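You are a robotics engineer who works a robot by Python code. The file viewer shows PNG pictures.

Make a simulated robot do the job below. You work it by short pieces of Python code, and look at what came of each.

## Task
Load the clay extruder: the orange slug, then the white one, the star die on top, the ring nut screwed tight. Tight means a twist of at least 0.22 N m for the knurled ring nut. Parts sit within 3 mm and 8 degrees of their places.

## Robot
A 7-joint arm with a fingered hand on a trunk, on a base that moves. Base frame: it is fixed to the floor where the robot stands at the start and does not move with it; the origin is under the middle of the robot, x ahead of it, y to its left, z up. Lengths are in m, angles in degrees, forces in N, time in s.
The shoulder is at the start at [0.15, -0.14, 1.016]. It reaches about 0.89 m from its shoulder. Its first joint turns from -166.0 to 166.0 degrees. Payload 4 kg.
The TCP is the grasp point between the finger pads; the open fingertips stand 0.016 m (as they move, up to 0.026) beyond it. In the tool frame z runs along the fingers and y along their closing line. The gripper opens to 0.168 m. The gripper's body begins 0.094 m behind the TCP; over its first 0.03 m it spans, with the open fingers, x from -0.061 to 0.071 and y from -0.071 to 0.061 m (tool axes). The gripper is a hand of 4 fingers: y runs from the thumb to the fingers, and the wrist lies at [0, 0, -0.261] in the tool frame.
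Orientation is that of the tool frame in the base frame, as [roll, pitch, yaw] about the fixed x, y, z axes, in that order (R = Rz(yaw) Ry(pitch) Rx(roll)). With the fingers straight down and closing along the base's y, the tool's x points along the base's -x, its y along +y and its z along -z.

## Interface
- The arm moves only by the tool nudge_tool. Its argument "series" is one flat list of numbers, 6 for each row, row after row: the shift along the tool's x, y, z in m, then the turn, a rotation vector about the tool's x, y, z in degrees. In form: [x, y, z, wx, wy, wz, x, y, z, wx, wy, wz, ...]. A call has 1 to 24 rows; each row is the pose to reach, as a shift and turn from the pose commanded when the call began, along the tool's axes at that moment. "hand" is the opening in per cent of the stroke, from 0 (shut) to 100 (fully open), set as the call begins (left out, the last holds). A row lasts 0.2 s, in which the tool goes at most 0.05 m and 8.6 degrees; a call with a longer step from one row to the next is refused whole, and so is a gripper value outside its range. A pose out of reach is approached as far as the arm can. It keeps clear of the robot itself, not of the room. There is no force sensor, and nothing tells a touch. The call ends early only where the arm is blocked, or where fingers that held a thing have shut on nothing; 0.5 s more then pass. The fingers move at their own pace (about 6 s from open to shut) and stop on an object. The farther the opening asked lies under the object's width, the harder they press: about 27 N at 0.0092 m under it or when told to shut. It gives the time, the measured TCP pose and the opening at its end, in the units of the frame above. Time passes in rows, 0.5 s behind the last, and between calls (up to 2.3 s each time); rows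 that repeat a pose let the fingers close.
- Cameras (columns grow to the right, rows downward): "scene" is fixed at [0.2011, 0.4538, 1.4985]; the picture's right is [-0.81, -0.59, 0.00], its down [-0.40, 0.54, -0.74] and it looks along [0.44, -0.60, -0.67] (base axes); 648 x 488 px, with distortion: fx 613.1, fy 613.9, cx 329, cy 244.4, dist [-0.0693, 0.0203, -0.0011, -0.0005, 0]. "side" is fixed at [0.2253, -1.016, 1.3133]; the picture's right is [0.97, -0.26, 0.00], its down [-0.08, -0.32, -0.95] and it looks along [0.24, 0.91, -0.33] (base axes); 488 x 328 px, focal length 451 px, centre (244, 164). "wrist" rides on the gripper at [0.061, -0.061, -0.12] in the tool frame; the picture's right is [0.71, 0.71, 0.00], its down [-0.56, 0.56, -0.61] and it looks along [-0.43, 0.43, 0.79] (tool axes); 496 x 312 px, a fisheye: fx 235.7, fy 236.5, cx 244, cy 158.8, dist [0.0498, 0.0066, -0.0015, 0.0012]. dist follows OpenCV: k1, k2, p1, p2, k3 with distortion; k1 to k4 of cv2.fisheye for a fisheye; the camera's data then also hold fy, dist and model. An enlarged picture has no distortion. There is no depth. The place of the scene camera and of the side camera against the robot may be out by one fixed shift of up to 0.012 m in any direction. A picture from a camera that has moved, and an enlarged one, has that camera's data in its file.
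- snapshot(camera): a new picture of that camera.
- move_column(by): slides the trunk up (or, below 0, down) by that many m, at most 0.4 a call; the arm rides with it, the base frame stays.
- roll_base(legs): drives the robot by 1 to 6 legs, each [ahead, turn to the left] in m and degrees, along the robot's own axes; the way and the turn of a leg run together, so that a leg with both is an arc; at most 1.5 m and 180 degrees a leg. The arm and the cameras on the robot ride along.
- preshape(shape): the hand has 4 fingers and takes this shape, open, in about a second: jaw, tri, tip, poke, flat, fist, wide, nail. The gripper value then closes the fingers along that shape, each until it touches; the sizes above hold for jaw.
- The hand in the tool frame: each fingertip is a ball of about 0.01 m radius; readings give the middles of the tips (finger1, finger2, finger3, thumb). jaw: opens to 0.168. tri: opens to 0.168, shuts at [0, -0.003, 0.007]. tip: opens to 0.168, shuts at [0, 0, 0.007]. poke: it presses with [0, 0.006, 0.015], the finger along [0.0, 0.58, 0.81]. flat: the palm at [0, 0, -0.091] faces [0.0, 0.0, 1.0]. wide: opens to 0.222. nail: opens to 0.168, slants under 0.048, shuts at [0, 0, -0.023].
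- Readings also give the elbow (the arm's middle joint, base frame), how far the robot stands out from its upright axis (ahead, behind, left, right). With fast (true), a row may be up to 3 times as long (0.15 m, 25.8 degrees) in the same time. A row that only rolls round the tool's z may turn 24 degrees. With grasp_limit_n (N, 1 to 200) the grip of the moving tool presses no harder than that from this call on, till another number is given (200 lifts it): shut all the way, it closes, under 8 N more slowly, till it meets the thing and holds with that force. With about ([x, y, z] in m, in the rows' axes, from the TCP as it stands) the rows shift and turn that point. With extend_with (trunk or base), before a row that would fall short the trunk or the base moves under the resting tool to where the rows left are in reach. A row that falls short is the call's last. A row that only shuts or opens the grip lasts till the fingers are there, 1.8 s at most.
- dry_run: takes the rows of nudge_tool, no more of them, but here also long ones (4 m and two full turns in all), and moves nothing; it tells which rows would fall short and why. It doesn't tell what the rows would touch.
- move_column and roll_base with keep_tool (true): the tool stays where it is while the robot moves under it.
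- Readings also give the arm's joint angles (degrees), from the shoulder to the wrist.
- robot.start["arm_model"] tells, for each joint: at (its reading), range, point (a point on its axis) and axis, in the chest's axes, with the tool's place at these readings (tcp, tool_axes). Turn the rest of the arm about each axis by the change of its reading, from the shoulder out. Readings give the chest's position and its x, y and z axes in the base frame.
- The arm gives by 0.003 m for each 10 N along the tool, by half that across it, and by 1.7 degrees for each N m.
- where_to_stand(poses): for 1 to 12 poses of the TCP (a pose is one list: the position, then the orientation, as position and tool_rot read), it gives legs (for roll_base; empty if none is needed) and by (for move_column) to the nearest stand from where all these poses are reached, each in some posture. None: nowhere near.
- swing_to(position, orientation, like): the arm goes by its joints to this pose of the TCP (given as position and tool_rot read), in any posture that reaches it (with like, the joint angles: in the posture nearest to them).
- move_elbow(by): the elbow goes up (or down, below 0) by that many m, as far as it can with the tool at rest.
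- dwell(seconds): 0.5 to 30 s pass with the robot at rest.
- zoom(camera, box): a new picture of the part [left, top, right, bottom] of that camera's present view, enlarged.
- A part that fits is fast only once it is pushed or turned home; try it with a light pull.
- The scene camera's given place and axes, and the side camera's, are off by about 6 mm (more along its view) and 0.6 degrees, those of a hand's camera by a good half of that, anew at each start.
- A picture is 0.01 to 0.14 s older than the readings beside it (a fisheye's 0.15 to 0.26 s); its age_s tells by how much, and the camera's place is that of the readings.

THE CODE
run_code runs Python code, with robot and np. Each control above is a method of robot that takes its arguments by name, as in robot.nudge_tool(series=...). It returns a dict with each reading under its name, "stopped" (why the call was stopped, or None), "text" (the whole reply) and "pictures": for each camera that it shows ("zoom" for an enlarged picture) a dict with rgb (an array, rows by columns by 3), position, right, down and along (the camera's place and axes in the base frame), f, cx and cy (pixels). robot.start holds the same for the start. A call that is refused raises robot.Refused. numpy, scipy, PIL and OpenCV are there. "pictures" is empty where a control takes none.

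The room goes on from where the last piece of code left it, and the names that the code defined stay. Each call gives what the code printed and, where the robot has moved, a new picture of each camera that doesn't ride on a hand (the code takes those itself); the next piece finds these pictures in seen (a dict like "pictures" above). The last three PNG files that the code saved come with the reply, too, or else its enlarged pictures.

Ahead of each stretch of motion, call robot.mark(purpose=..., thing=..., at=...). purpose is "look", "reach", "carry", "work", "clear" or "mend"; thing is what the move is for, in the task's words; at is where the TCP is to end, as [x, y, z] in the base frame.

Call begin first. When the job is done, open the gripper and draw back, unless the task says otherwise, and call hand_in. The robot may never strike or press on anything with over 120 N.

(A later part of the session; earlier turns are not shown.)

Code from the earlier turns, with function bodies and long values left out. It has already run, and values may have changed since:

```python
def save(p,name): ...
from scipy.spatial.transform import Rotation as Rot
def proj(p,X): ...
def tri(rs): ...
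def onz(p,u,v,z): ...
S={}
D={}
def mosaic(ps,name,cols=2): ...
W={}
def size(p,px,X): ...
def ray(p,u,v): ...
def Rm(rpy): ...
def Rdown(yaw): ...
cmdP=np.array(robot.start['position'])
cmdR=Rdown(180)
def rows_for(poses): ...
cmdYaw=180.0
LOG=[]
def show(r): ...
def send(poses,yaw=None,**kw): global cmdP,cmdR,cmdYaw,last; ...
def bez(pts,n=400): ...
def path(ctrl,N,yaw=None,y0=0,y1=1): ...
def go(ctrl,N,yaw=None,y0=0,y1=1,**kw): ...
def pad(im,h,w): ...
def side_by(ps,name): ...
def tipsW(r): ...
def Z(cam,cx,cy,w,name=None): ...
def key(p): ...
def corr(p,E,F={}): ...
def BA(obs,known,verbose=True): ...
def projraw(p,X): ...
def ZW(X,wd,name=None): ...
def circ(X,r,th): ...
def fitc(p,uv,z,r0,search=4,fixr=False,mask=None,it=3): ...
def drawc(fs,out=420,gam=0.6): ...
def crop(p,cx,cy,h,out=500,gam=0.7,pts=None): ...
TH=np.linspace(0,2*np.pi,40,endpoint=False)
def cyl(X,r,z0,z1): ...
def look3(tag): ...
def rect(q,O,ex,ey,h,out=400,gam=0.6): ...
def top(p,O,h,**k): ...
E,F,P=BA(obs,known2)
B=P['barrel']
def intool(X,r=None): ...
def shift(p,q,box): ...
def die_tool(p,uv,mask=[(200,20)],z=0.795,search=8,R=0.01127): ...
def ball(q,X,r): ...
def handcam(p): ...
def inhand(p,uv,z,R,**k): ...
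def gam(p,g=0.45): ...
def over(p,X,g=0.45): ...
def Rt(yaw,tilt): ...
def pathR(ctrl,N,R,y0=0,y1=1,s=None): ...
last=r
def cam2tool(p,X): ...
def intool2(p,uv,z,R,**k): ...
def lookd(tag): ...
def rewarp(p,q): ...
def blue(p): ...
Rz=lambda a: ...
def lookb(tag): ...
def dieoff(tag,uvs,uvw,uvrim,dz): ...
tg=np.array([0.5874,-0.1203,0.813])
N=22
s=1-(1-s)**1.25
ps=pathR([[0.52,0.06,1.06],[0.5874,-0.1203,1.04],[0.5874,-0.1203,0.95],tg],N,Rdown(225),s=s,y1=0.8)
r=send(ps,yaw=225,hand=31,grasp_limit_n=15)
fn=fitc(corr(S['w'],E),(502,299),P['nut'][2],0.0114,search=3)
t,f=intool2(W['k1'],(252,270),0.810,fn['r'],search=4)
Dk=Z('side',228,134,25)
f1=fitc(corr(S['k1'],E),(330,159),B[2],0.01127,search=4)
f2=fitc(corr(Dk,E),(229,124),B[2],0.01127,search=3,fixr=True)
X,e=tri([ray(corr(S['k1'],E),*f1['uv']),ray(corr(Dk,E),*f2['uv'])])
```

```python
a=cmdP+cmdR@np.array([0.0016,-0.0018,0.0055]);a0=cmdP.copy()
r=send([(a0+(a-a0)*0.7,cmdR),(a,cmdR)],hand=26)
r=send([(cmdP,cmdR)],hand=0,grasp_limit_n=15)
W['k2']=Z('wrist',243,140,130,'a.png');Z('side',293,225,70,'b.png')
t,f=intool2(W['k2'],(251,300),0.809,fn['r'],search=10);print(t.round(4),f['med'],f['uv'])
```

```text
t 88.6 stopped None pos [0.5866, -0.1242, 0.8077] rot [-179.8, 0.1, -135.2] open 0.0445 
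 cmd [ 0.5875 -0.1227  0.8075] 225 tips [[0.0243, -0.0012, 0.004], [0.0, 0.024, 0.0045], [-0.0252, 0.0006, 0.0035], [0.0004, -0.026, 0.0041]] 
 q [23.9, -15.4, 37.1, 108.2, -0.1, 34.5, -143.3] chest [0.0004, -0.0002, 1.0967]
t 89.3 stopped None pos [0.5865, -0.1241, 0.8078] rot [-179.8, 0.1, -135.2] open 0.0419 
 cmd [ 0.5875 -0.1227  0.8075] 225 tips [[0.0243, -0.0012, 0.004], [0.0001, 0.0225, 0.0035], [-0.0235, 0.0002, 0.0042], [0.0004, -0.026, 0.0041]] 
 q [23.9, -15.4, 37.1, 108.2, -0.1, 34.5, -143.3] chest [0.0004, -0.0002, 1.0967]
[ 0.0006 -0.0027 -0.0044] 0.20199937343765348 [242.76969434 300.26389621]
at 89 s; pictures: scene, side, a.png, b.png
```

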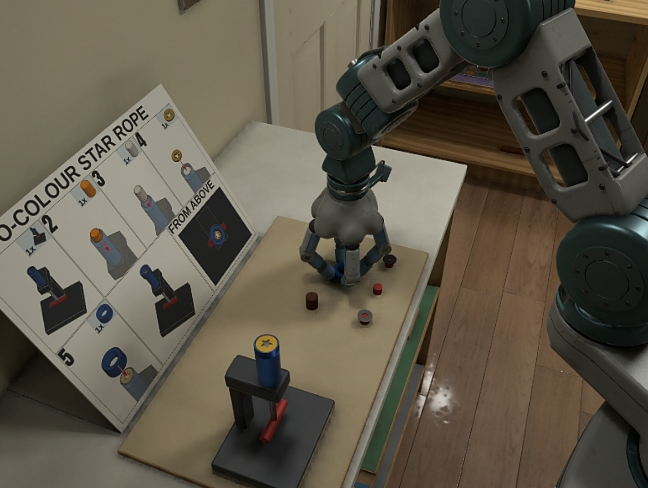

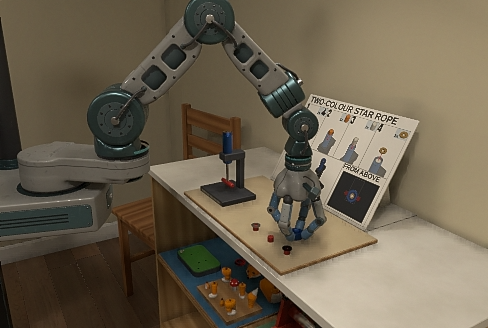

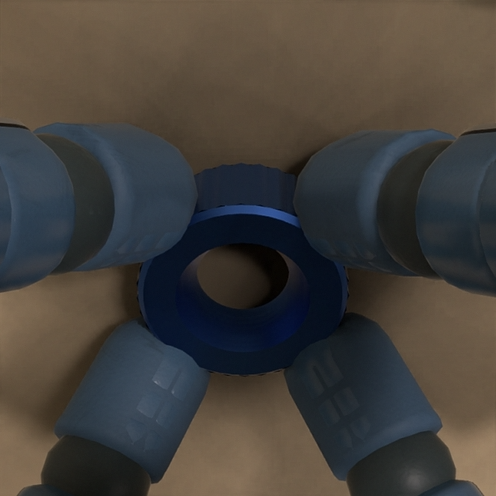

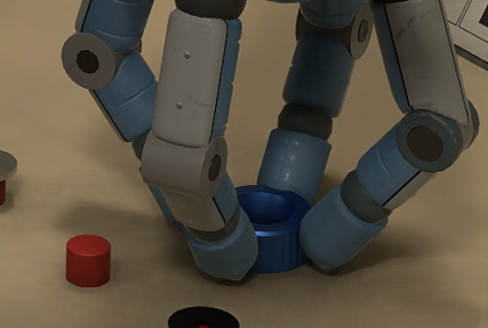

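```python
robot.mark(purpose='carry',thing='ring nut',at=[0.4884,0.1649,0.995])
tg=np.array([0.4884,0.1649,1.007])
N=21;t=np.arange(1,N+1)/N;s=10*t**3-15*t**4+6*t**5;s=1-(1-s)**1.2
ps=pathR([cmdP+[0,0,0.12],cmdP+[0,0,0.22],[0.53,0.04,1.07],tg+[0,0,0.07],tg],N,Rdown(270),s=s,y0=0.3)
print(robot.dry_run(series=rows_for(ps))['text'])
r=send(ps,yaw=270);print(r['text'])
def lookn(tag):
    W[tag]=Z('wrist',243,140,110,'a.png');S[tag]=Z('scene',266,342,80,'b.png');D[tag]=Z('side',228,130,50,'c.png')
lookn('k3')
```

```text
every row is in reach
fingertips at the last pose, as now bent (base frame): [[0.488, 0.141, 1.004], [0.465, 0.165, 1.004], [0.488, 0.189, 1.004], [0.514, 0.165, 1.004]]
t 93.6 stopped None pos [0.4887, 0.1653, 1.0089] rot [-180.0, -0.2, -89.8] open 0.0417 
 cmd [0.4884 0.1649 1.007 ] 270 tips [[0.0243, -0.0012, 0.004], [0.0001, 0.0225, 0.0035], [-0.0235, 0.0002, 0.0042], [0.0004, -0.026, 0.0041]] 
 q [1.3, -34.2, 0.4, 114.9, 0.3, 64.8, -147.4] chest [-0.0019, 0.0005, 1.0967]
clock: 93.6
position: [0.4887, 0.1653, 1.0089]
tool_rot: [-180.0, -0.2, -89.8]
opening: 0.0417
shape: jaw
fingertips: [[0.0243, -0.0012, 0.004], [0.0001, 0.0225, 0.0035], [-0.0235, 0.0002, 0.0042], [0.0004, -0.026, 0.0041]]
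joint angles: [1.3, -34.2, 0.4, 114.9, 0.3, 64.8, -147.4]
elbow: [0.2566, 0.0169, 1.3586]
joints allow a turn about the tool's z of: [350.0, -30.0]
trunk travel left (down, up): [-0.58, 0.01]
robot x, y, heading: [0.0007, 0.0015, -0.1]
stands out: [0.572, 0.255, 0.267, 0.267]
chest position: [-0.0019, 0.0005, 1.0967]
chest axes: [[1.0, 0.0, -0.0001], [0.0, 1.0, -0.0001], [0.0001, 0.0001, 1.0]]
at 94 s; pictures: scene, side, a.png, b.png, c.png
```

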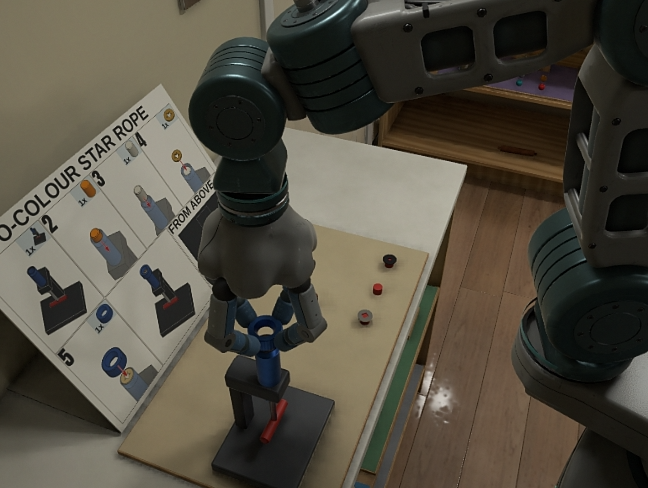

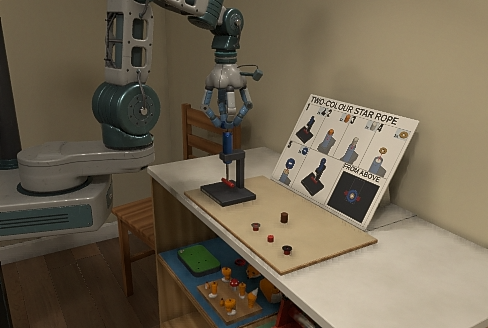

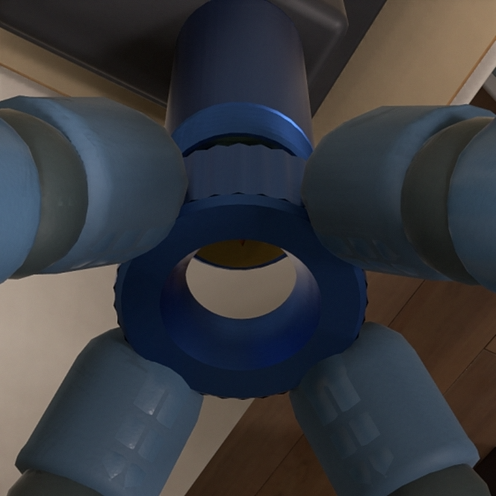

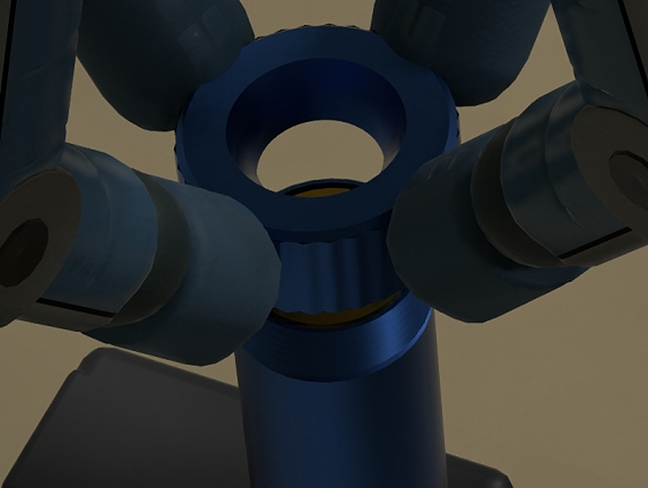

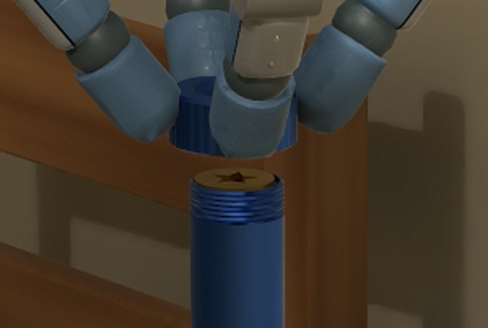

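```python
RN=0.01145
def nutoff(tag,uvs,uvw,dz,thr=None):
    qs=corr(S[tag],E);qw=corr(W[tag],E);ims=[]
    if thr is not None:
        f3=fitc(qw,thr,B[2]-0.0087,0.0133,search=8,fixr=True,mask=[(35,145)]);print('thread',(f3['X']-B).round(4),f3['uv'].round(1),round(f3['med'],2))
        qw=dict(qw);qw['position']=qw['position']-np.r_[(f3['X']-B)[:2],0];ims=[f3]
    f1=fitc(qs,uvs,B[2]+dz,RN,search=6)
    f2=fitc(qw,uvw,B[2]+dz,RN,search=6)
    X,e=tri([ray(qs,*f1['uv']),ray(qw,*f2['uv'])]);print('nut-B',(X-B).round(4),np.round(e,5),f1['uv'].round(1),f2['uv'].round(1),round(f1['r'],5),round(f2['r'],5),round(f1['med'],2),round(f2['med'],2))
    qd=corr(D[tag],E);c=proj(qd,B+[0,0,dz/2-0.003])[0]
    mosaic([drawc(f,gam=0.45,out=500) for f in [f1,f2]+ims]+[crop(D[tag],c[0],c[1],85,pts=proj(qd,np.r_[cyl(X,0.018,-0.001,-0.0145),circ(B-[0,0,0.0087],0.0133,TH)]))],'a.png')
    return X
Xn=nutoff('k3',(316,128),(241,305),0.026,thr=(242,167))
```

```text
thread [ 0.001  -0.0016 -0.0087] [238.7 175.8] 0.11
nut-B [-0.0011  0.0006  0.0271] [0.00014 0.00014] [316.4 126.9] [240.9 308.2] 0.01152 0.01149 0.2 0.14
at 94 s; pictures: a.png
```

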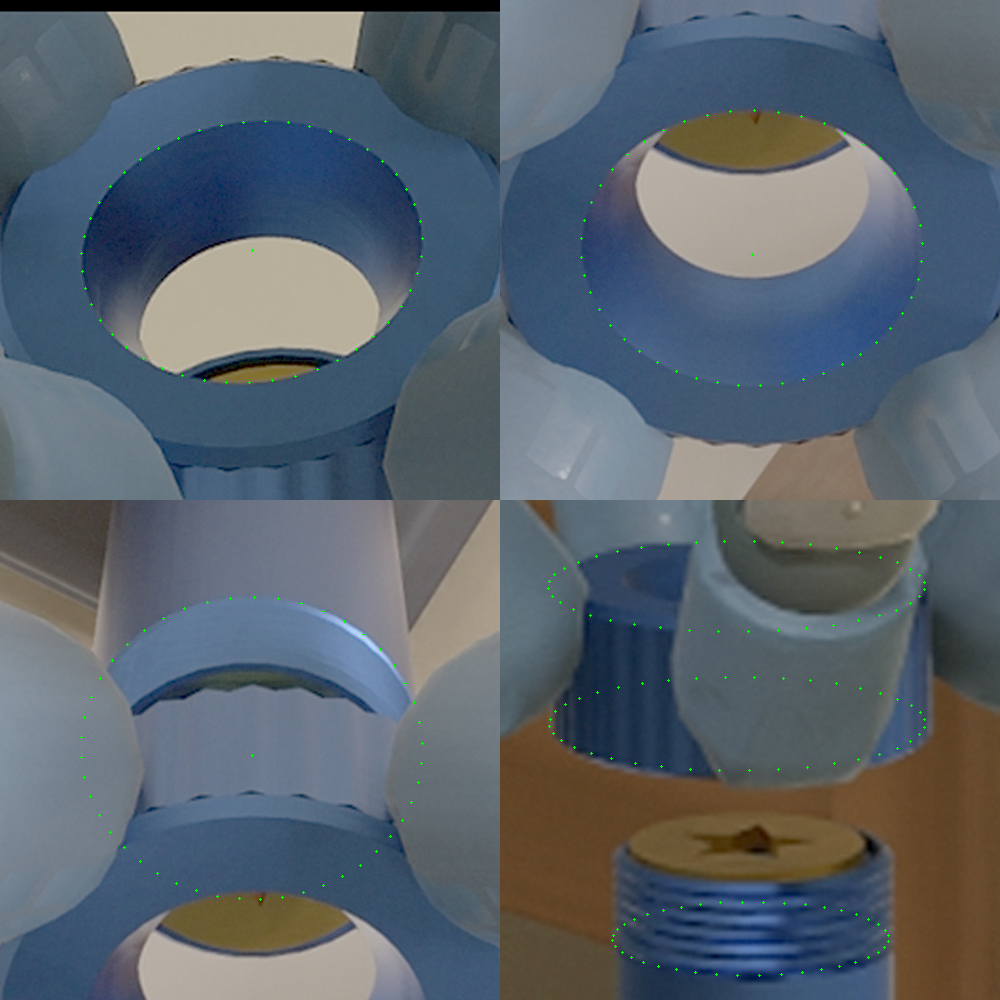

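```python
a=cmdP.copy();dl=np.array([0.0008,-0.0005,-0.0098])
r=send([(a+dl*s,cmdR) for s in (0.2,0.55,0.85,0.97,0.997,1)])
lookn('k4');side_by([W['k4'],S['k4']],'b.png')
Xn=nutoff('k4',proj(corr(S['k4'],E),B+[0,0,0.0172])[0],(241,308),0.0172,thr=(243,205))
```

```text
t 94.9 stopped None pos [0.4889, 0.1652, 0.9972] rot [-180.0, -0.2, -89.8] open 0.0417 
 cmd [0.4892 0.1644 0.9972] 270 tips [[0.0243, -0.0012, 0.004], [0.0001, 0.0225, 0.0035], [-0.0235, 0.0002, 0.0042], [0.0004, -0.026, 0.0041]] 
 q [1.5, -34.4, 1.2, 116.1, 0.2, 62.8, -147.5] chest [-0.0019, 0.0005, 1.0967]
thread [-0.0006 -0.0029 -0.0087] [249.3 209.7] 0.69
nut-B [-0.      0.0008  0.0172] [0.00072 0.00072] [320.7 172.9] [240.9 308.2] 0.01146 0.01139 0.19 0.16
at 95 s; pictures: scene, side, c.png, b.png, a.png
```

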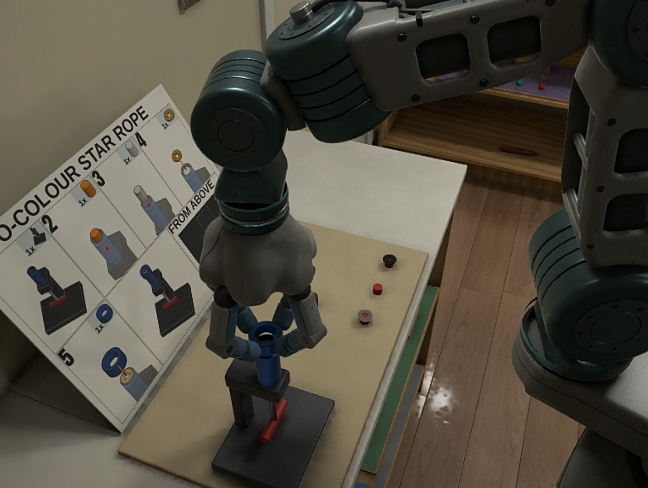

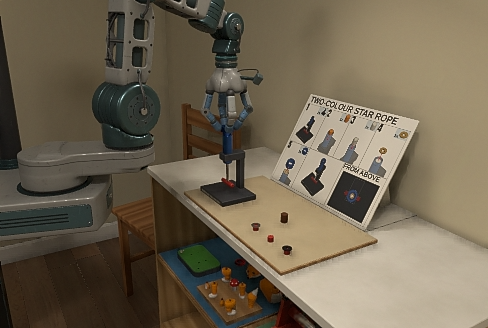

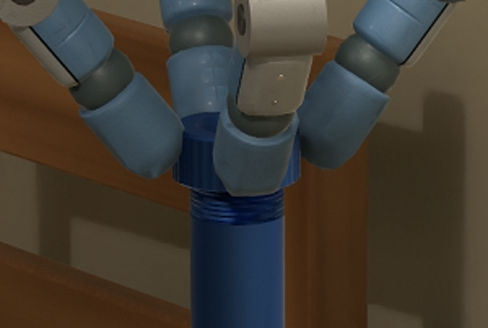

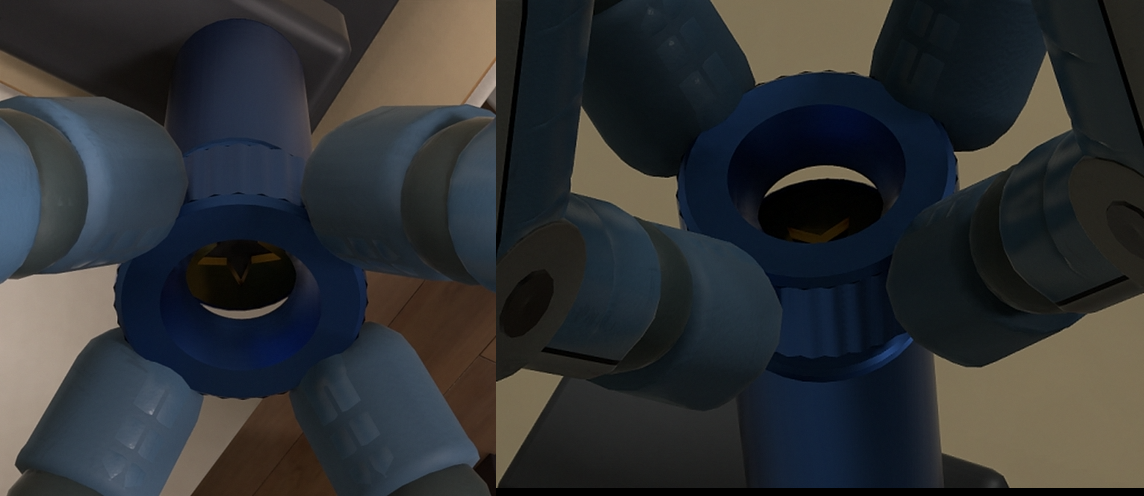

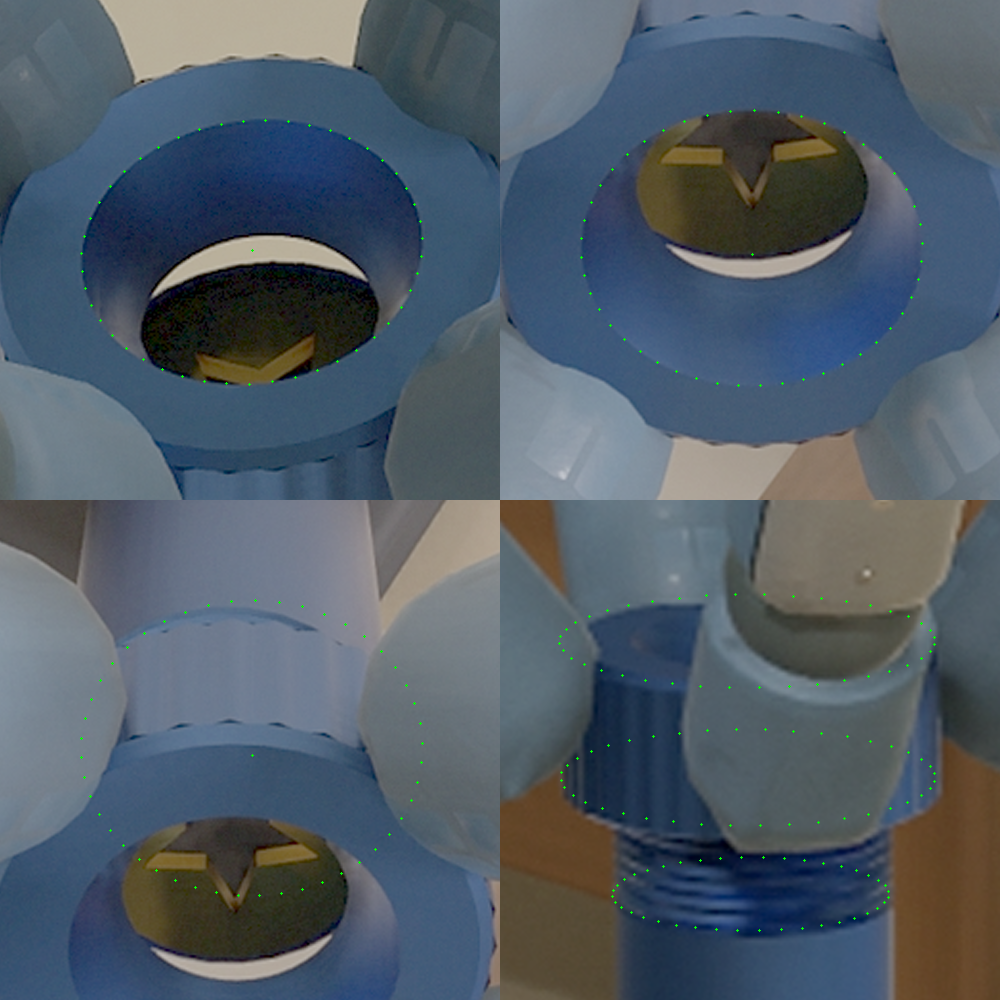

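```python
a=cmdP.copy();dl=np.array([0.0001,0,-0.0065])
r=send([(a+dl*s,cmdR) for s in (0.25,0.6,0.9,0.99,1)])
lookn('k5');side_by([W['k5'],S['k5']],'b.png')
def nuth(tag,dz):
    qs=corr(S[tag],E);best=None
    for d in np.arange(dz-0.004,dz+0.0041,0.001):
        f=fitc(qs,proj(qs,B+[0,0,d])[0],B[2]+d,RN,search=4,fixr=True)
        if best is None or f['med']<best['med']: best=f
    o,d=ray(qs,*best['uv']);t=((B-o)[:2]@d[:2])/(d[:2]@d[:2]);X=o+d*t
    print('nut top above rim',(X-B).round(5),round(best['med'],2))
    qd=corr(D[tag],E);c=proj(qd,B+[0,0,0.003])[0]
    side_by([drawc(best,gam=0.45,out=500),crop(D[tag],c[0],c[1],85,pts=proj(qd,cyl(X,0.018,-0.001,-0.015)))],'a.png')
    return X
nuth('k4',0.017);Xn=nuth('k5',0.012)
print(intool2(W['k5'],(241,308),0.997,RN,search=10)[0].round(4))
```

```text
t 96.1 stopped None pos [0.489, 0.1651, 0.994] rot [-179.9, -0.2, -89.8] open 0.0417 
 cmd [0.4893 0.1644 0.9907] 270 tips [[0.0243, -0.0012, 0.004], [0.0001, 0.0225, 0.0035], [-0.0235, 0.0002, 0.0042], [0.0004, -0.026, 0.0041]] 
 q [1.6, -34.4, 1.6, 116.5, 0.2, 61.9, -147.5] chest [-0.0024, 0.0004, 1.0968]
nut top above rim [-0.0001  -0.0001   0.01652] 0.22
nut top above rim [8.000e-05 8.000e-05 1.342e-02] 0.09
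[ 0.0005 -0.0026 -0.0046]
at 96 s; pictures: scene, side, c.png, b.png, a.png
```

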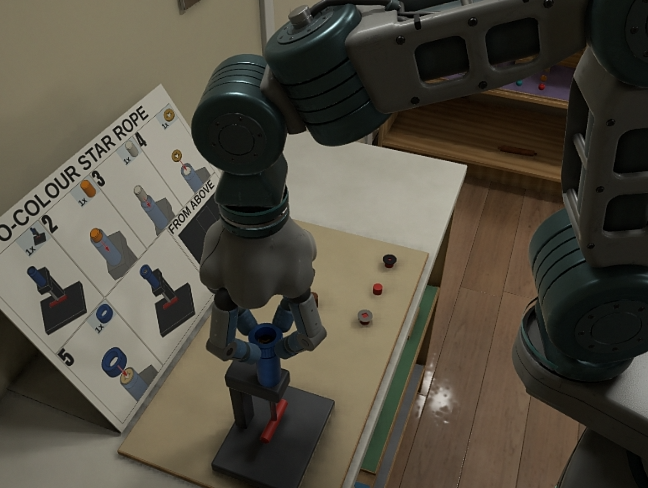

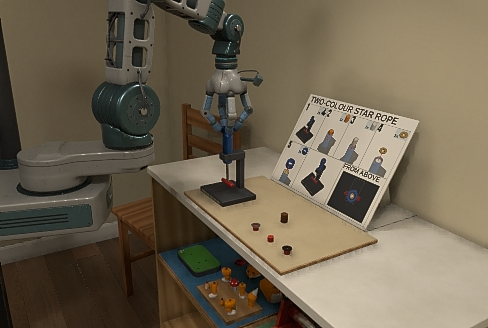

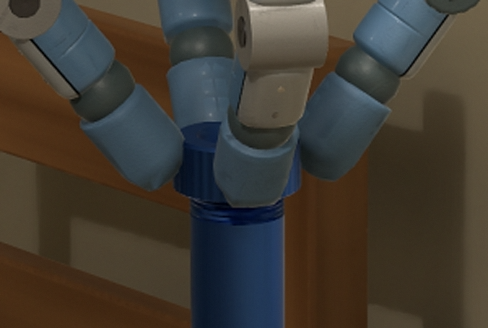

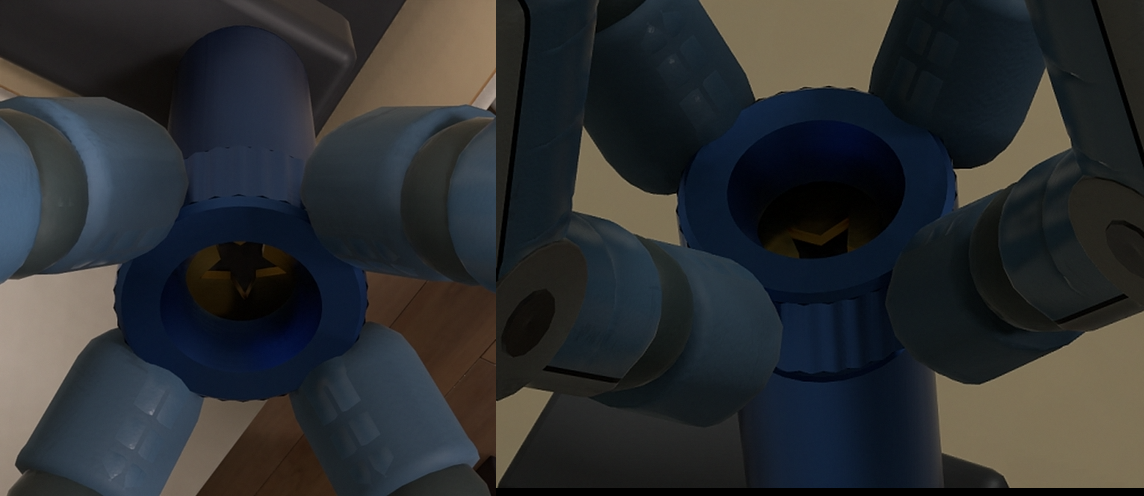

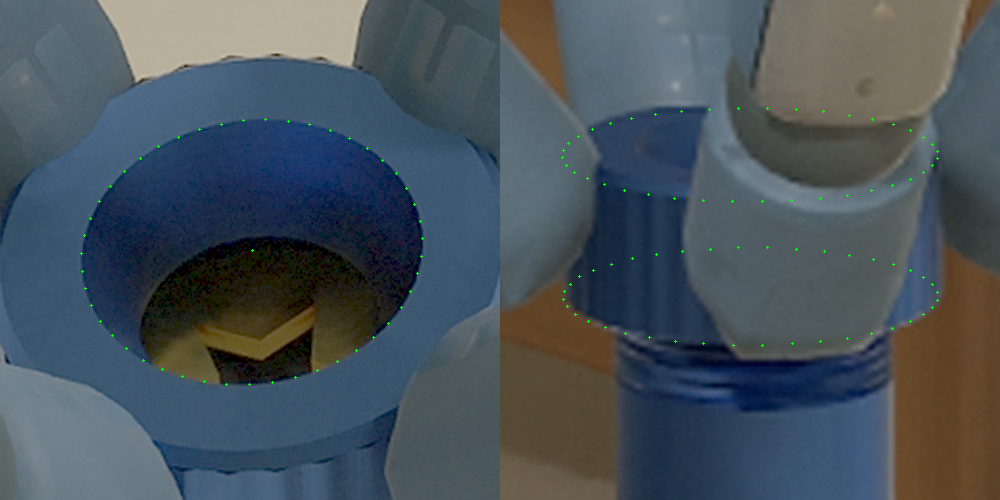

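```python
ref_base=Z('scene',275,430,150)
def turn(deg,dz=0,about=(0,0,0),step=20,**kw):
    global cmdP,cmdR,cmdYaw,last
    n=int(np.ceil(abs(deg)/step))+1
    w=np.ones(n);w[0]=0.55;w[-1]=0.45;s=np.cumsum(w)/w.sum()
    ser=[float(x) for si in s for x in (0,0,dz*si,0,0,deg*si)]
    ab=np.array(about,float)
    if np.any(ab): kw['about']=[float(x) for x in ab]
    r=robot.nudge_tool(series=ser,**kw)
    R2=cmdR@Rot.from_euler('z',deg,degrees=True).as_matrix()
    cmdP=cmdP+cmdR@(ab+[0,0,dz])-R2@ab;cmdR=R2;cmdYaw-=deg;last=r
    LOG.append((cmdP.copy(),cmdR.copy(),{k:v for k,v in r.items() if k!='pictures'}));show(r);return r
robot.mark(purpose='work',thing='ring nut',at=[0.4905,0.1645,0.988])
ab=(0.0003,-0.0018,0)
try: r=turn(270,0.0005,ab)
except robot.Refused as e:
    print(e);r=turn(270,0,ab)
lookn('k6');side_by([W['k6'],S['k6']],'b.png');Xn=nuth('k6',0.012)
print('base shift',shift(ref_base,Z('scene',275,430,150),(60,300,400,480)))
```

```text
t 99.5 stopped None pos [0.491, 0.163, 0.9928] rot [-179.7, -0.1, 0.4] open 0.0405 
 cmd [0.4908 0.1623 0.9902] 0 tips [[0.0243, -0.0012, 0.004], [-0.0003, 0.0221, 0.0041], [-0.0235, 0.0002, 0.0042], [-0.0006, -0.0261, 0.0045]] 
 q [-36.9, 25.5, -0.1, 118.5, -0.8, 61.5, 101.7] chest [-0.0015, -0.001, 1.0961]
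nut top above rim [8.000e-05 8.000e-05 1.236e-02] 0.1
base shift (array([-0.11, -0.16], dtype=float32), 0.997)
at 99 s; pictures: scene, side, c.png, b.png, a.png
```

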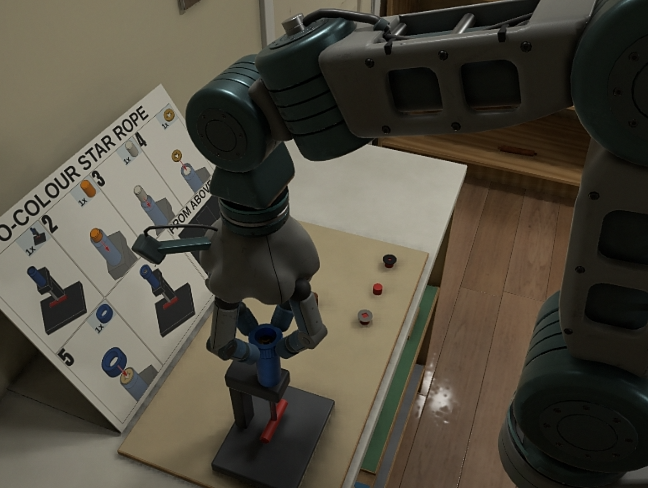

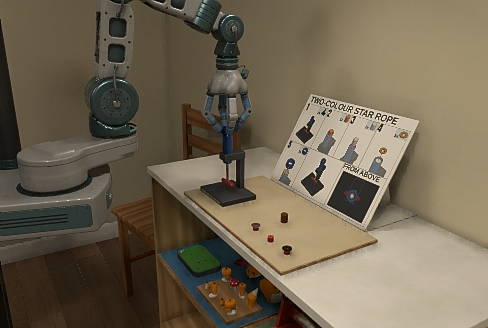

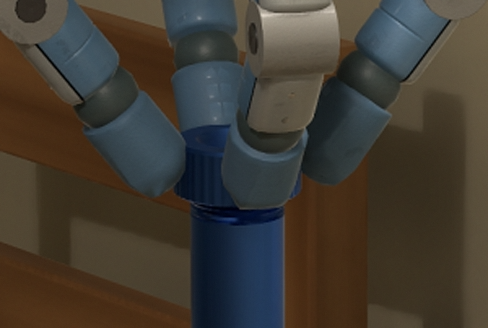

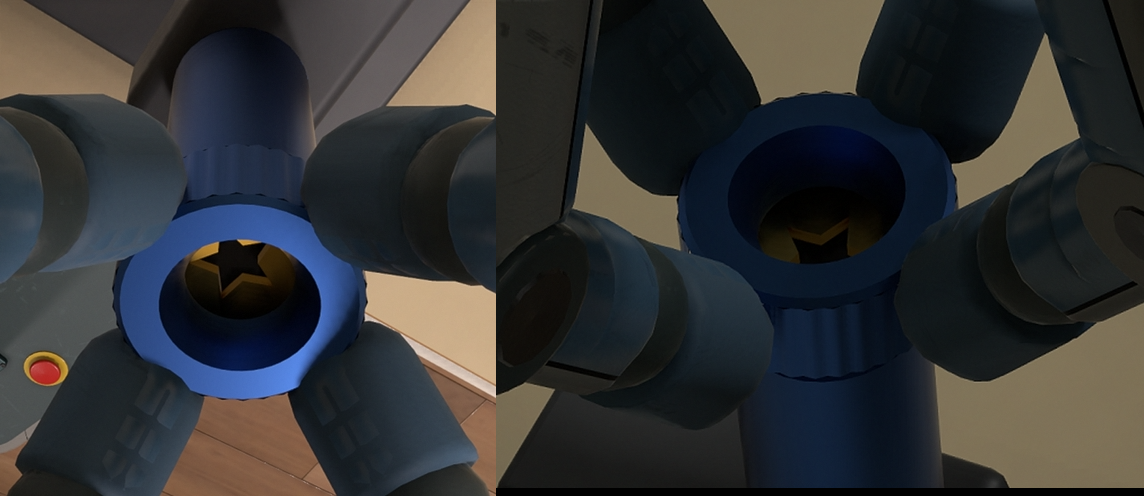

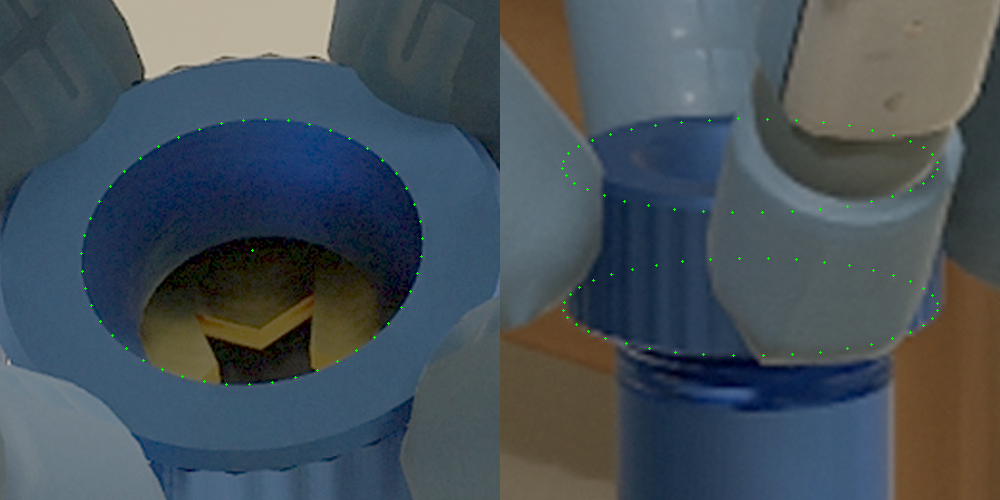

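```python
qs=corr(S['k3'],E);X3=onz(qs,316.4,126.9,B[2]+0.027)
qw=corr(W['k3'],E);X3w=onz(qw,240.9,308.2,B[2]+0.027)
for q,X,m in ((qs,X3,[(5,175)]),(qw,X3w,[(175,5)])):
    best=None
    for d in np.arange(0.006,0.012,0.0005):
        f=fitc(q,proj(q,X-[0,0,d])[0],X[2]-d,0.008,search=4,mask=m)
        if best is None or f['med']<best['med']: best=f
    o,dd=ray(q,*best['uv']);t=((X-o)[:2]@dd[:2])/(dd[:2]@dd[:2]);print((o+dd*t-X).round(4),best['r'],best['med'])
print([l for l in last['text'].split('\n') if 'allow' in l])
print(robot.dry_run(series=[float(x) for a in (20,40,60,70,80,90) for x in (0,0,0,0,0,a)])['text'])
```

```text
[-0.     -0.     -0.0083] 0.008174824429199284 0.04526677962908579
[-0.     -0.     -0.0083] 0.008060759602961789 0.07460190244175824
["joints allow a turn about the tool's z of: [80.0, -300.0]"]
every row is in reach
fingertips at the last pose, as now bent (base frame): [[0.491, 0.138, 0.987], [0.469, 0.162, 0.987], [0.491, 0.186, 0.987], [0.517, 0.162, 0.986]]
at 99 s; pictures: scene, side
```

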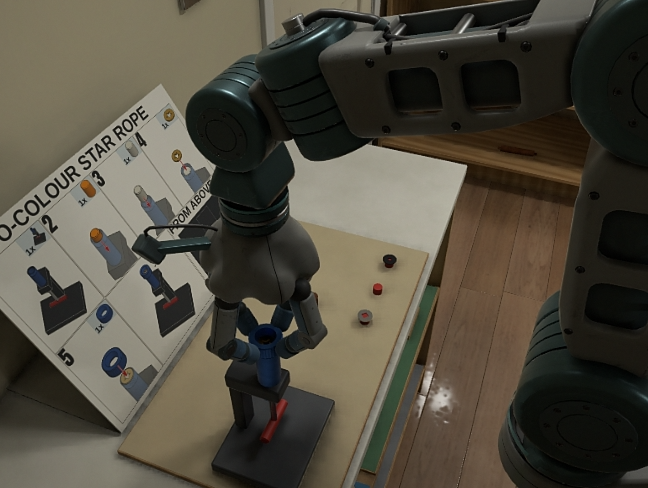

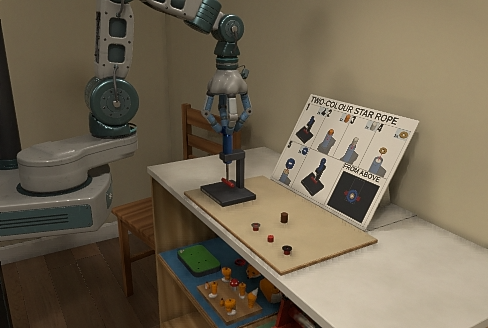

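```python
AX=(cmdP+cmdR@np.array(ab));AX[2]=0;print(AX)
def turn(deg,dz=0,xy=None,step=22,**kw):
    global cmdP,cmdR,cmdYaw,last
    n=int(np.ceil(abs(deg)/step))+1
    w=np.ones(n);w[0]=0.55;w[-1]=0.45;s=np.cumsum(w)/w.sum()
    d=np.array([0,0,dz],float)
    if xy is not None: d+=cmdR.T@np.r_[np.array(xy[:2])-cmdP[:2],0]
    r=robot.nudge_tool(series=[float(x) for si in s for x in (*(d*si),0,0,deg*si)],**kw)
    cmdP=cmdP+cmdR@d;cmdR=cmdR@Rot.from_euler('z',deg,degrees=True).as_matrix();cmdYaw-=deg;last=r
    LOG.append((cmdP.copy(),cmdR.copy(),{k:v for k,v in r.items() if k!='pictures'}));show(r);return r
r=send([(cmdP,cmdR)],hand=30)
assert min(np.hypot(t[0],t[1]) for t in r['fingertips'])>0.03
r=turn(-280,0.0003,xy=[0.4908,0.1642])
W['k7']=Z('wrist',243,140,110)
r=send([(cmdP,cmdR)],hand=0,grasp_limit_n=15)
lookn('k8');side_by([W['k8'],S['k8']],'b.png');Xn=nuth('k8',0.012)
```

```text
[0.4911 0.1641 0.    ]
t 100.8 stopped None pos [0.4914, 0.162, 0.9915] rot [-179.7, -0.1, 0.3] open 0.0507 
 cmd [0.4908 0.1623 0.9902] 0 tips [[0.0341, -0.0003, 0.0053], [-0.0002, 0.0329, 0.0062], [-0.0336, -0.0004, 0.0077], [-0.0003, -0.0339, 0.0064]] 
 q [-36.9, 25.5, 0.1, 118.7, -0.5, 61.1, 101.6] chest [-0.001, -0.0011, 1.0961]
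t 104.2 stopped None pos [0.4916, 0.1631, 0.991] rot [180.0, -0.1, -79.7] open 0.05 
 cmd [0.4908 0.1642 0.9899] 280 tips [[0.035, 0.0004, 0.0051], [-0.0001, 0.0355, 0.0061], [-0.0346, 0.0002, 0.007], [-0.0002, -0.0346, 0.0071]] 
 q [3.8, -37.1, 2.7, 115.6, 0.2, 61.7, -157.0] chest [-0.001, -0.0011, 1.0961]
t 105.9 stopped None pos [0.4912, 0.163, 0.9903] rot [180.0, -0.1, -80.1] open 0.0327 
 cmd [0.4908 0.1642 0.9899] 280 tips [[0.0233, 0.0007, 0.006], [0.0005, 0.0242, 0.0058], [-0.0263, -0.0001, 0.0056], [0.0, -0.0245, 0.0065]] 
 q [3.7, -37.1, 2.8, 115.7, 0.2, 61.6, -156.7] chest [-0.0006, -0.0001, 1.0967]
nut top above rim [7.000e-05 7.000e-05 1.237e-02] 0.13
at 106 s; pictures: scene, side, c.png, b.png, a.png
```

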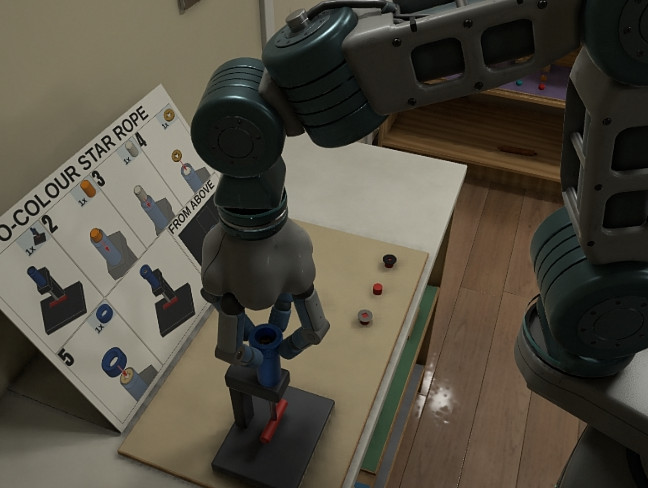

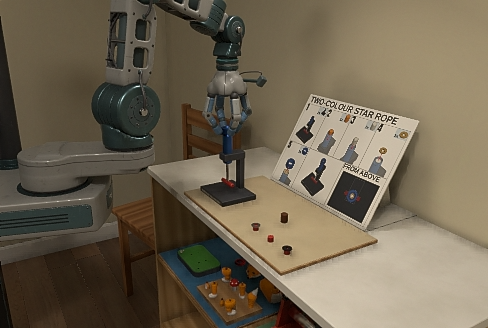

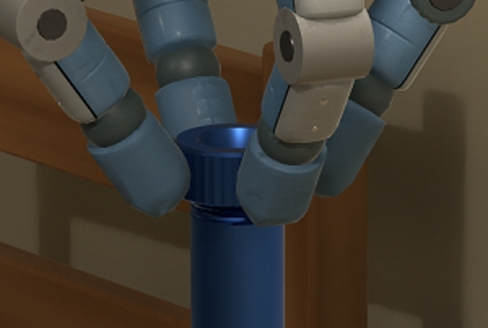

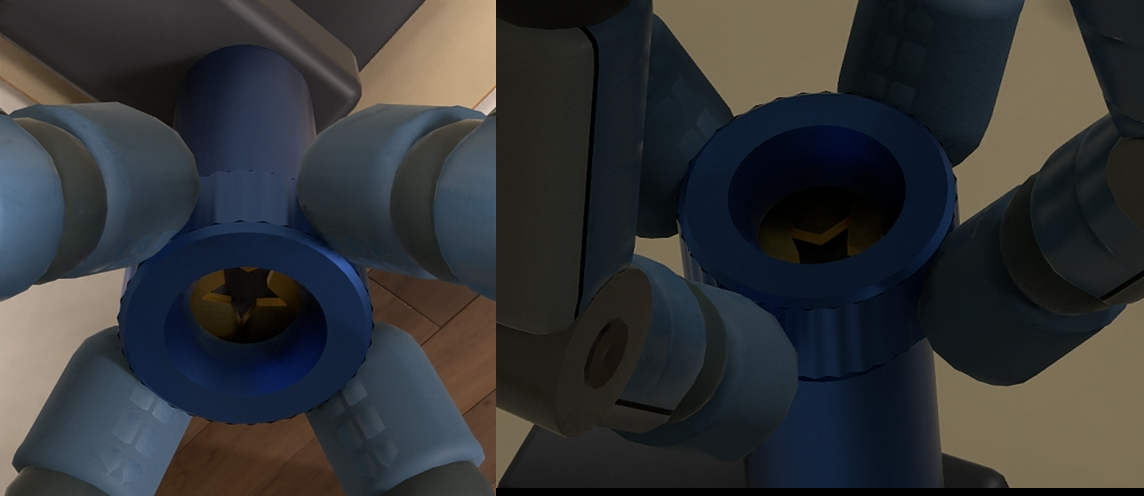

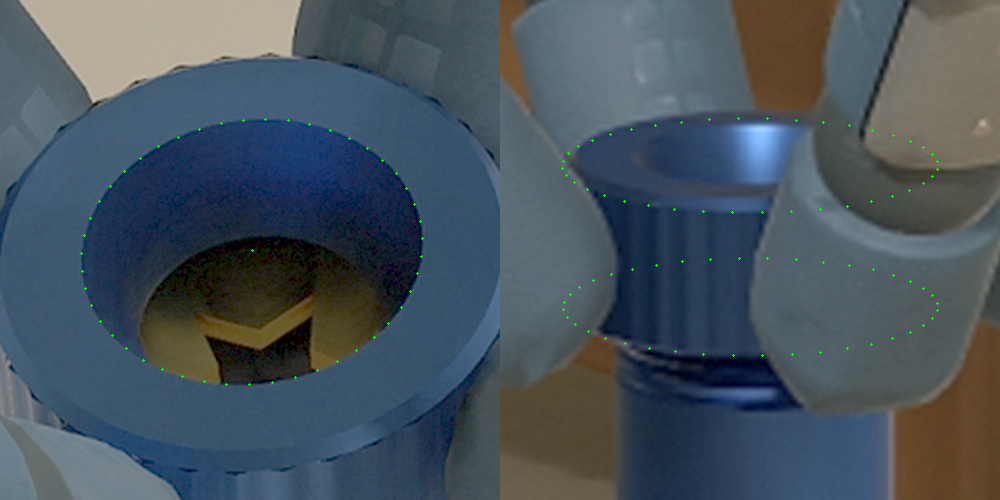

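```python
def screw(deg,dz,about,step=21,**kw):
    global cmdP,cmdR,cmdYaw,last
    n=int(np.ceil(abs(deg)/step))+1
    w=np.ones(n);w[0]=0.55;w[-1]=0.45;s=np.cumsum(w)/w.sum()
    ab=np.array(about,float)
    r=robot.nudge_tool(series=[float(x) for si in s for x in (0,0,dz*si,0,0,deg*si)],about=[float(x) for x in ab],**kw)
    R2=cmdR@Rot.from_euler('z',deg,degrees=True).as_matrix()
    cmdP=cmdP+cmdR@(ab+[0,0,dz])-R2@ab;cmdR=R2;cmdYaw-=deg;last=r
    LOG.append((cmdP.copy(),cmdR.copy(),{k:v for k,v in r.items() if k!='pictures'}));show(r);return r
print(intool2(W['k8'],(246,330),0.997,RN,search=6)[0].round(4))
r=screw(280,0.0012,(-0.0008,-0.0002,0))
lookn('k9');side_by([W['k9'],S['k9']],'b.png');Xn=nuth('k9',0.011)
print('base shift',shift(ref_base,Z('scene',275,430,150),(60,300,400,480)))
```

```text
[-0.0006 -0.0006 -0.0074]
t 109.5 stopped None pos [0.4921, 0.1649, 0.989] rot [-179.8, -0.1, 0.1] open 0.0328 
 cmd [0.4917 0.1648 0.9887] 0 tips [[0.0233, 0.0007, 0.006], [0.0005, 0.0242, 0.0058], [-0.0249, -0.0003, 0.0054], [-0.0005, -0.0233, 0.0068]] 
 q [-36.6, 24.4, 0.3, 118.9, -0.4, 60.6, 102.5] chest [-0.0006, 0.0001, 1.0971]
nut top above rim [9.000e-05 9.000e-05 1.124e-02] 0.09
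base shift (array([-0.23, -0.19], dtype=float32), 0.994)
at 109 s; pictures: scene, side, c.png, b.png, a.png
```

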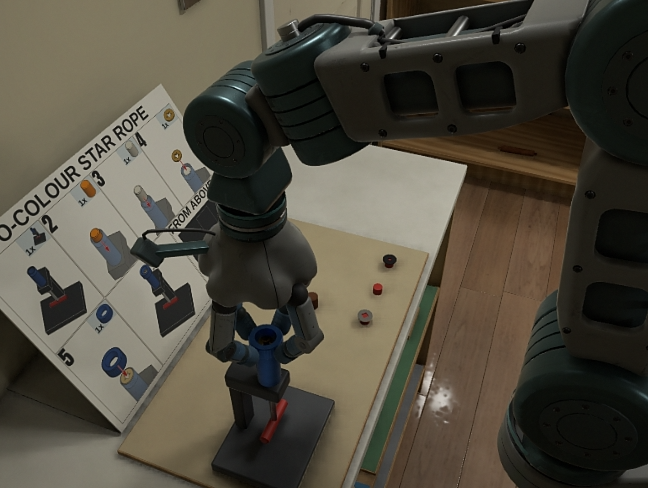

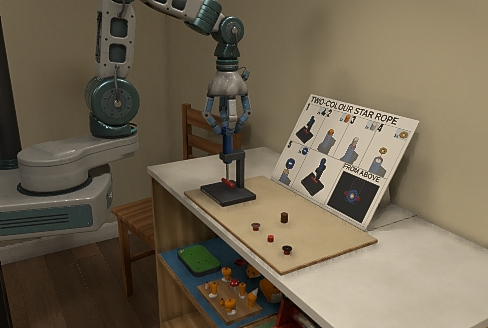

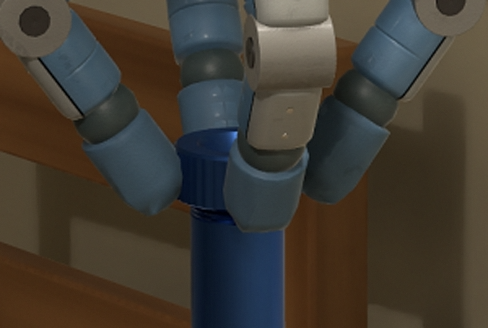

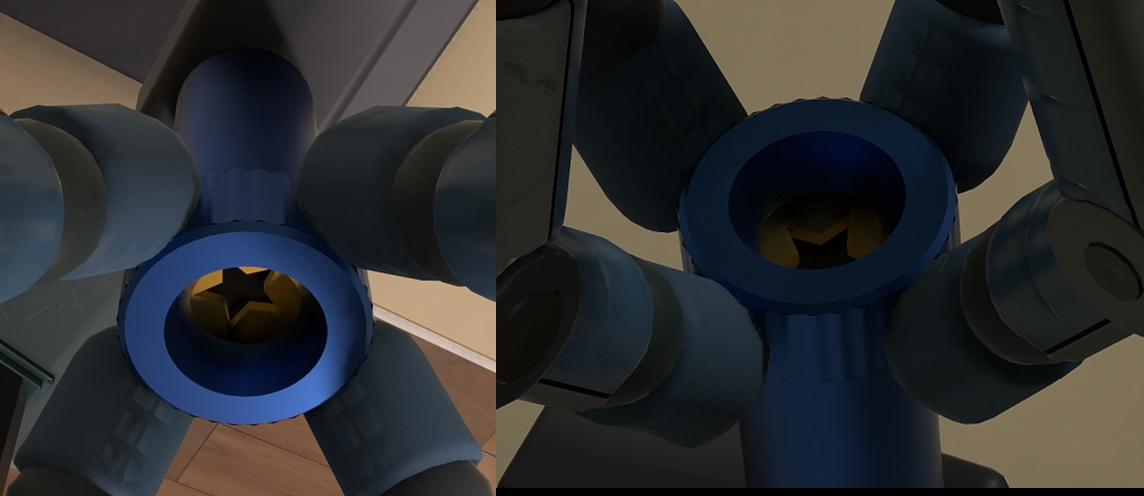

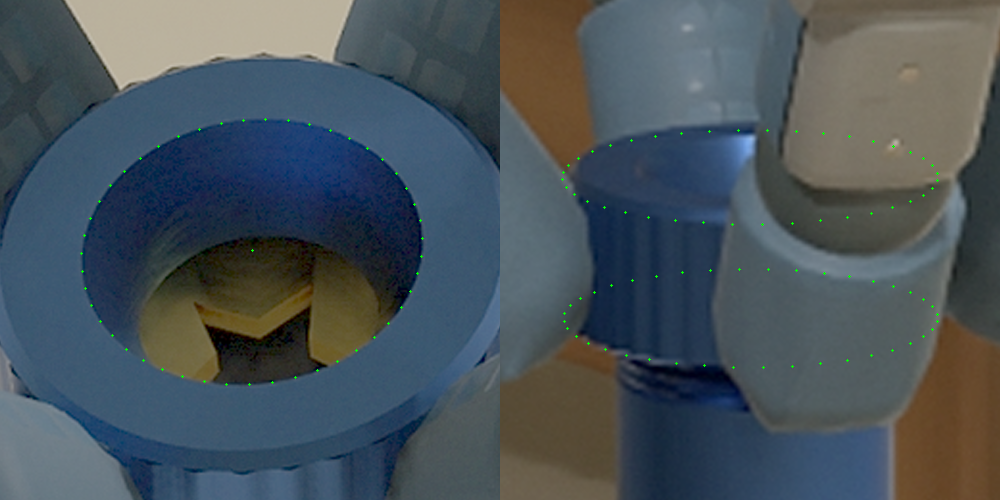

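```python
r=send([(cmdP,cmdR)],hand=27)
assert min(np.hypot(t[0],t[1]) for t in r['fingertips'])>0.029
r=turn(-280,-0.001,xy=[0.4909,0.1646])
r=send([(cmdP,cmdR)],hand=0,grasp_limit_n=9)
W['k10']=Z('wrist',243,140,110)
t=intool2(W['k10'],(248,325),0.997,RN,search=10)[0];print(t.round(4))
r=screw(280,0.0012,(-0.0002,-0.0001,0))
lookn('k11');side_by([W['k11'],S['k11']],'b.png');Xn=nuth('k11',0.010)
print('base shift',shift(ref_base,Z('scene',275,430,150),(60,300,400,480)))
```

```text
t 110.5 stopped None pos [0.4916, 0.1649, 0.9892] rot [-179.8, -0.1, 0.0] open 0.0469 
 cmd [0.4917 0.1648 0.9887] 0 tips [[0.0315, 0.0001, 0.006], [-0.0002, 0.0316, 0.0055], [-0.032, 0.0006, 0.0052], [-0.0005, -0.032, 0.0062]] 
 q [-36.6, 24.4, 0.3, 119.0, -0.4, 60.7, 102.6] chest [-0.0008, -0.0001, 1.0971]
t 113.6 stopped None pos [0.4906, 0.1649, 0.9905] rot [180.0, -0.2, -79.7] open 0.0469 
 cmd [0.4909 0.1646 0.9897] 280 tips [[0.0315, 0.0001, 0.006], [-0.0002, 0.0316, 0.0055], [-0.032, 0.0006, 0.0052], [-0.0005, -0.032, 0.0062]] 
 q [2.9, -36.2, 2.9, 115.9, 0.3, 61.4, -157.4] chest [0.0016, -0.0005, 1.0966]
t 114.9 stopped None pos [0.4905, 0.1647, 0.9902] rot [179.9, -0.1, -79.9] open 0.0339 
 cmd [0.4909 0.1646 0.9897] 280 tips [[0.0255, -0.0004, 0.0056], [0.0005, 0.0264, 0.006], [-0.0255, -0.0001, 0.0053], [-0.0003, -0.0239, 0.006]] 
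 q [2.9, -36.1, 2.9, 115.9, 0.2, 61.3, -157.1] chest [0.0015, -0.0005, 1.0965]
[ 0.0006 -0.0003 -0.0071]
t 118.4 stopped None pos [0.4916, 0.1651, 0.9882] rot [-180.0, 0.2, -0.2] open 0.0346 
 cmd [0.4912 0.1647 0.9885] 0 tips [[0.0236, 0.0003, 0.0066], [0.0005, 0.0264, 0.006], [-0.0255, -0.0001, 0.0053], [0.0004, -0.0245, 0.006]] 
 q [-36.9, 24.8, 0.6, 118.7, -0.2, 60.9, 102.6] chest [0.001, -0.0001, 1.0966]
nut top above rim [0.00011 0.00011 0.01012] 0.12
base shift (array([-0.33, -0.25], dtype=float32), 0.99)
at 118 s; pictures: scene, side, c.png, b.png, a.png
```

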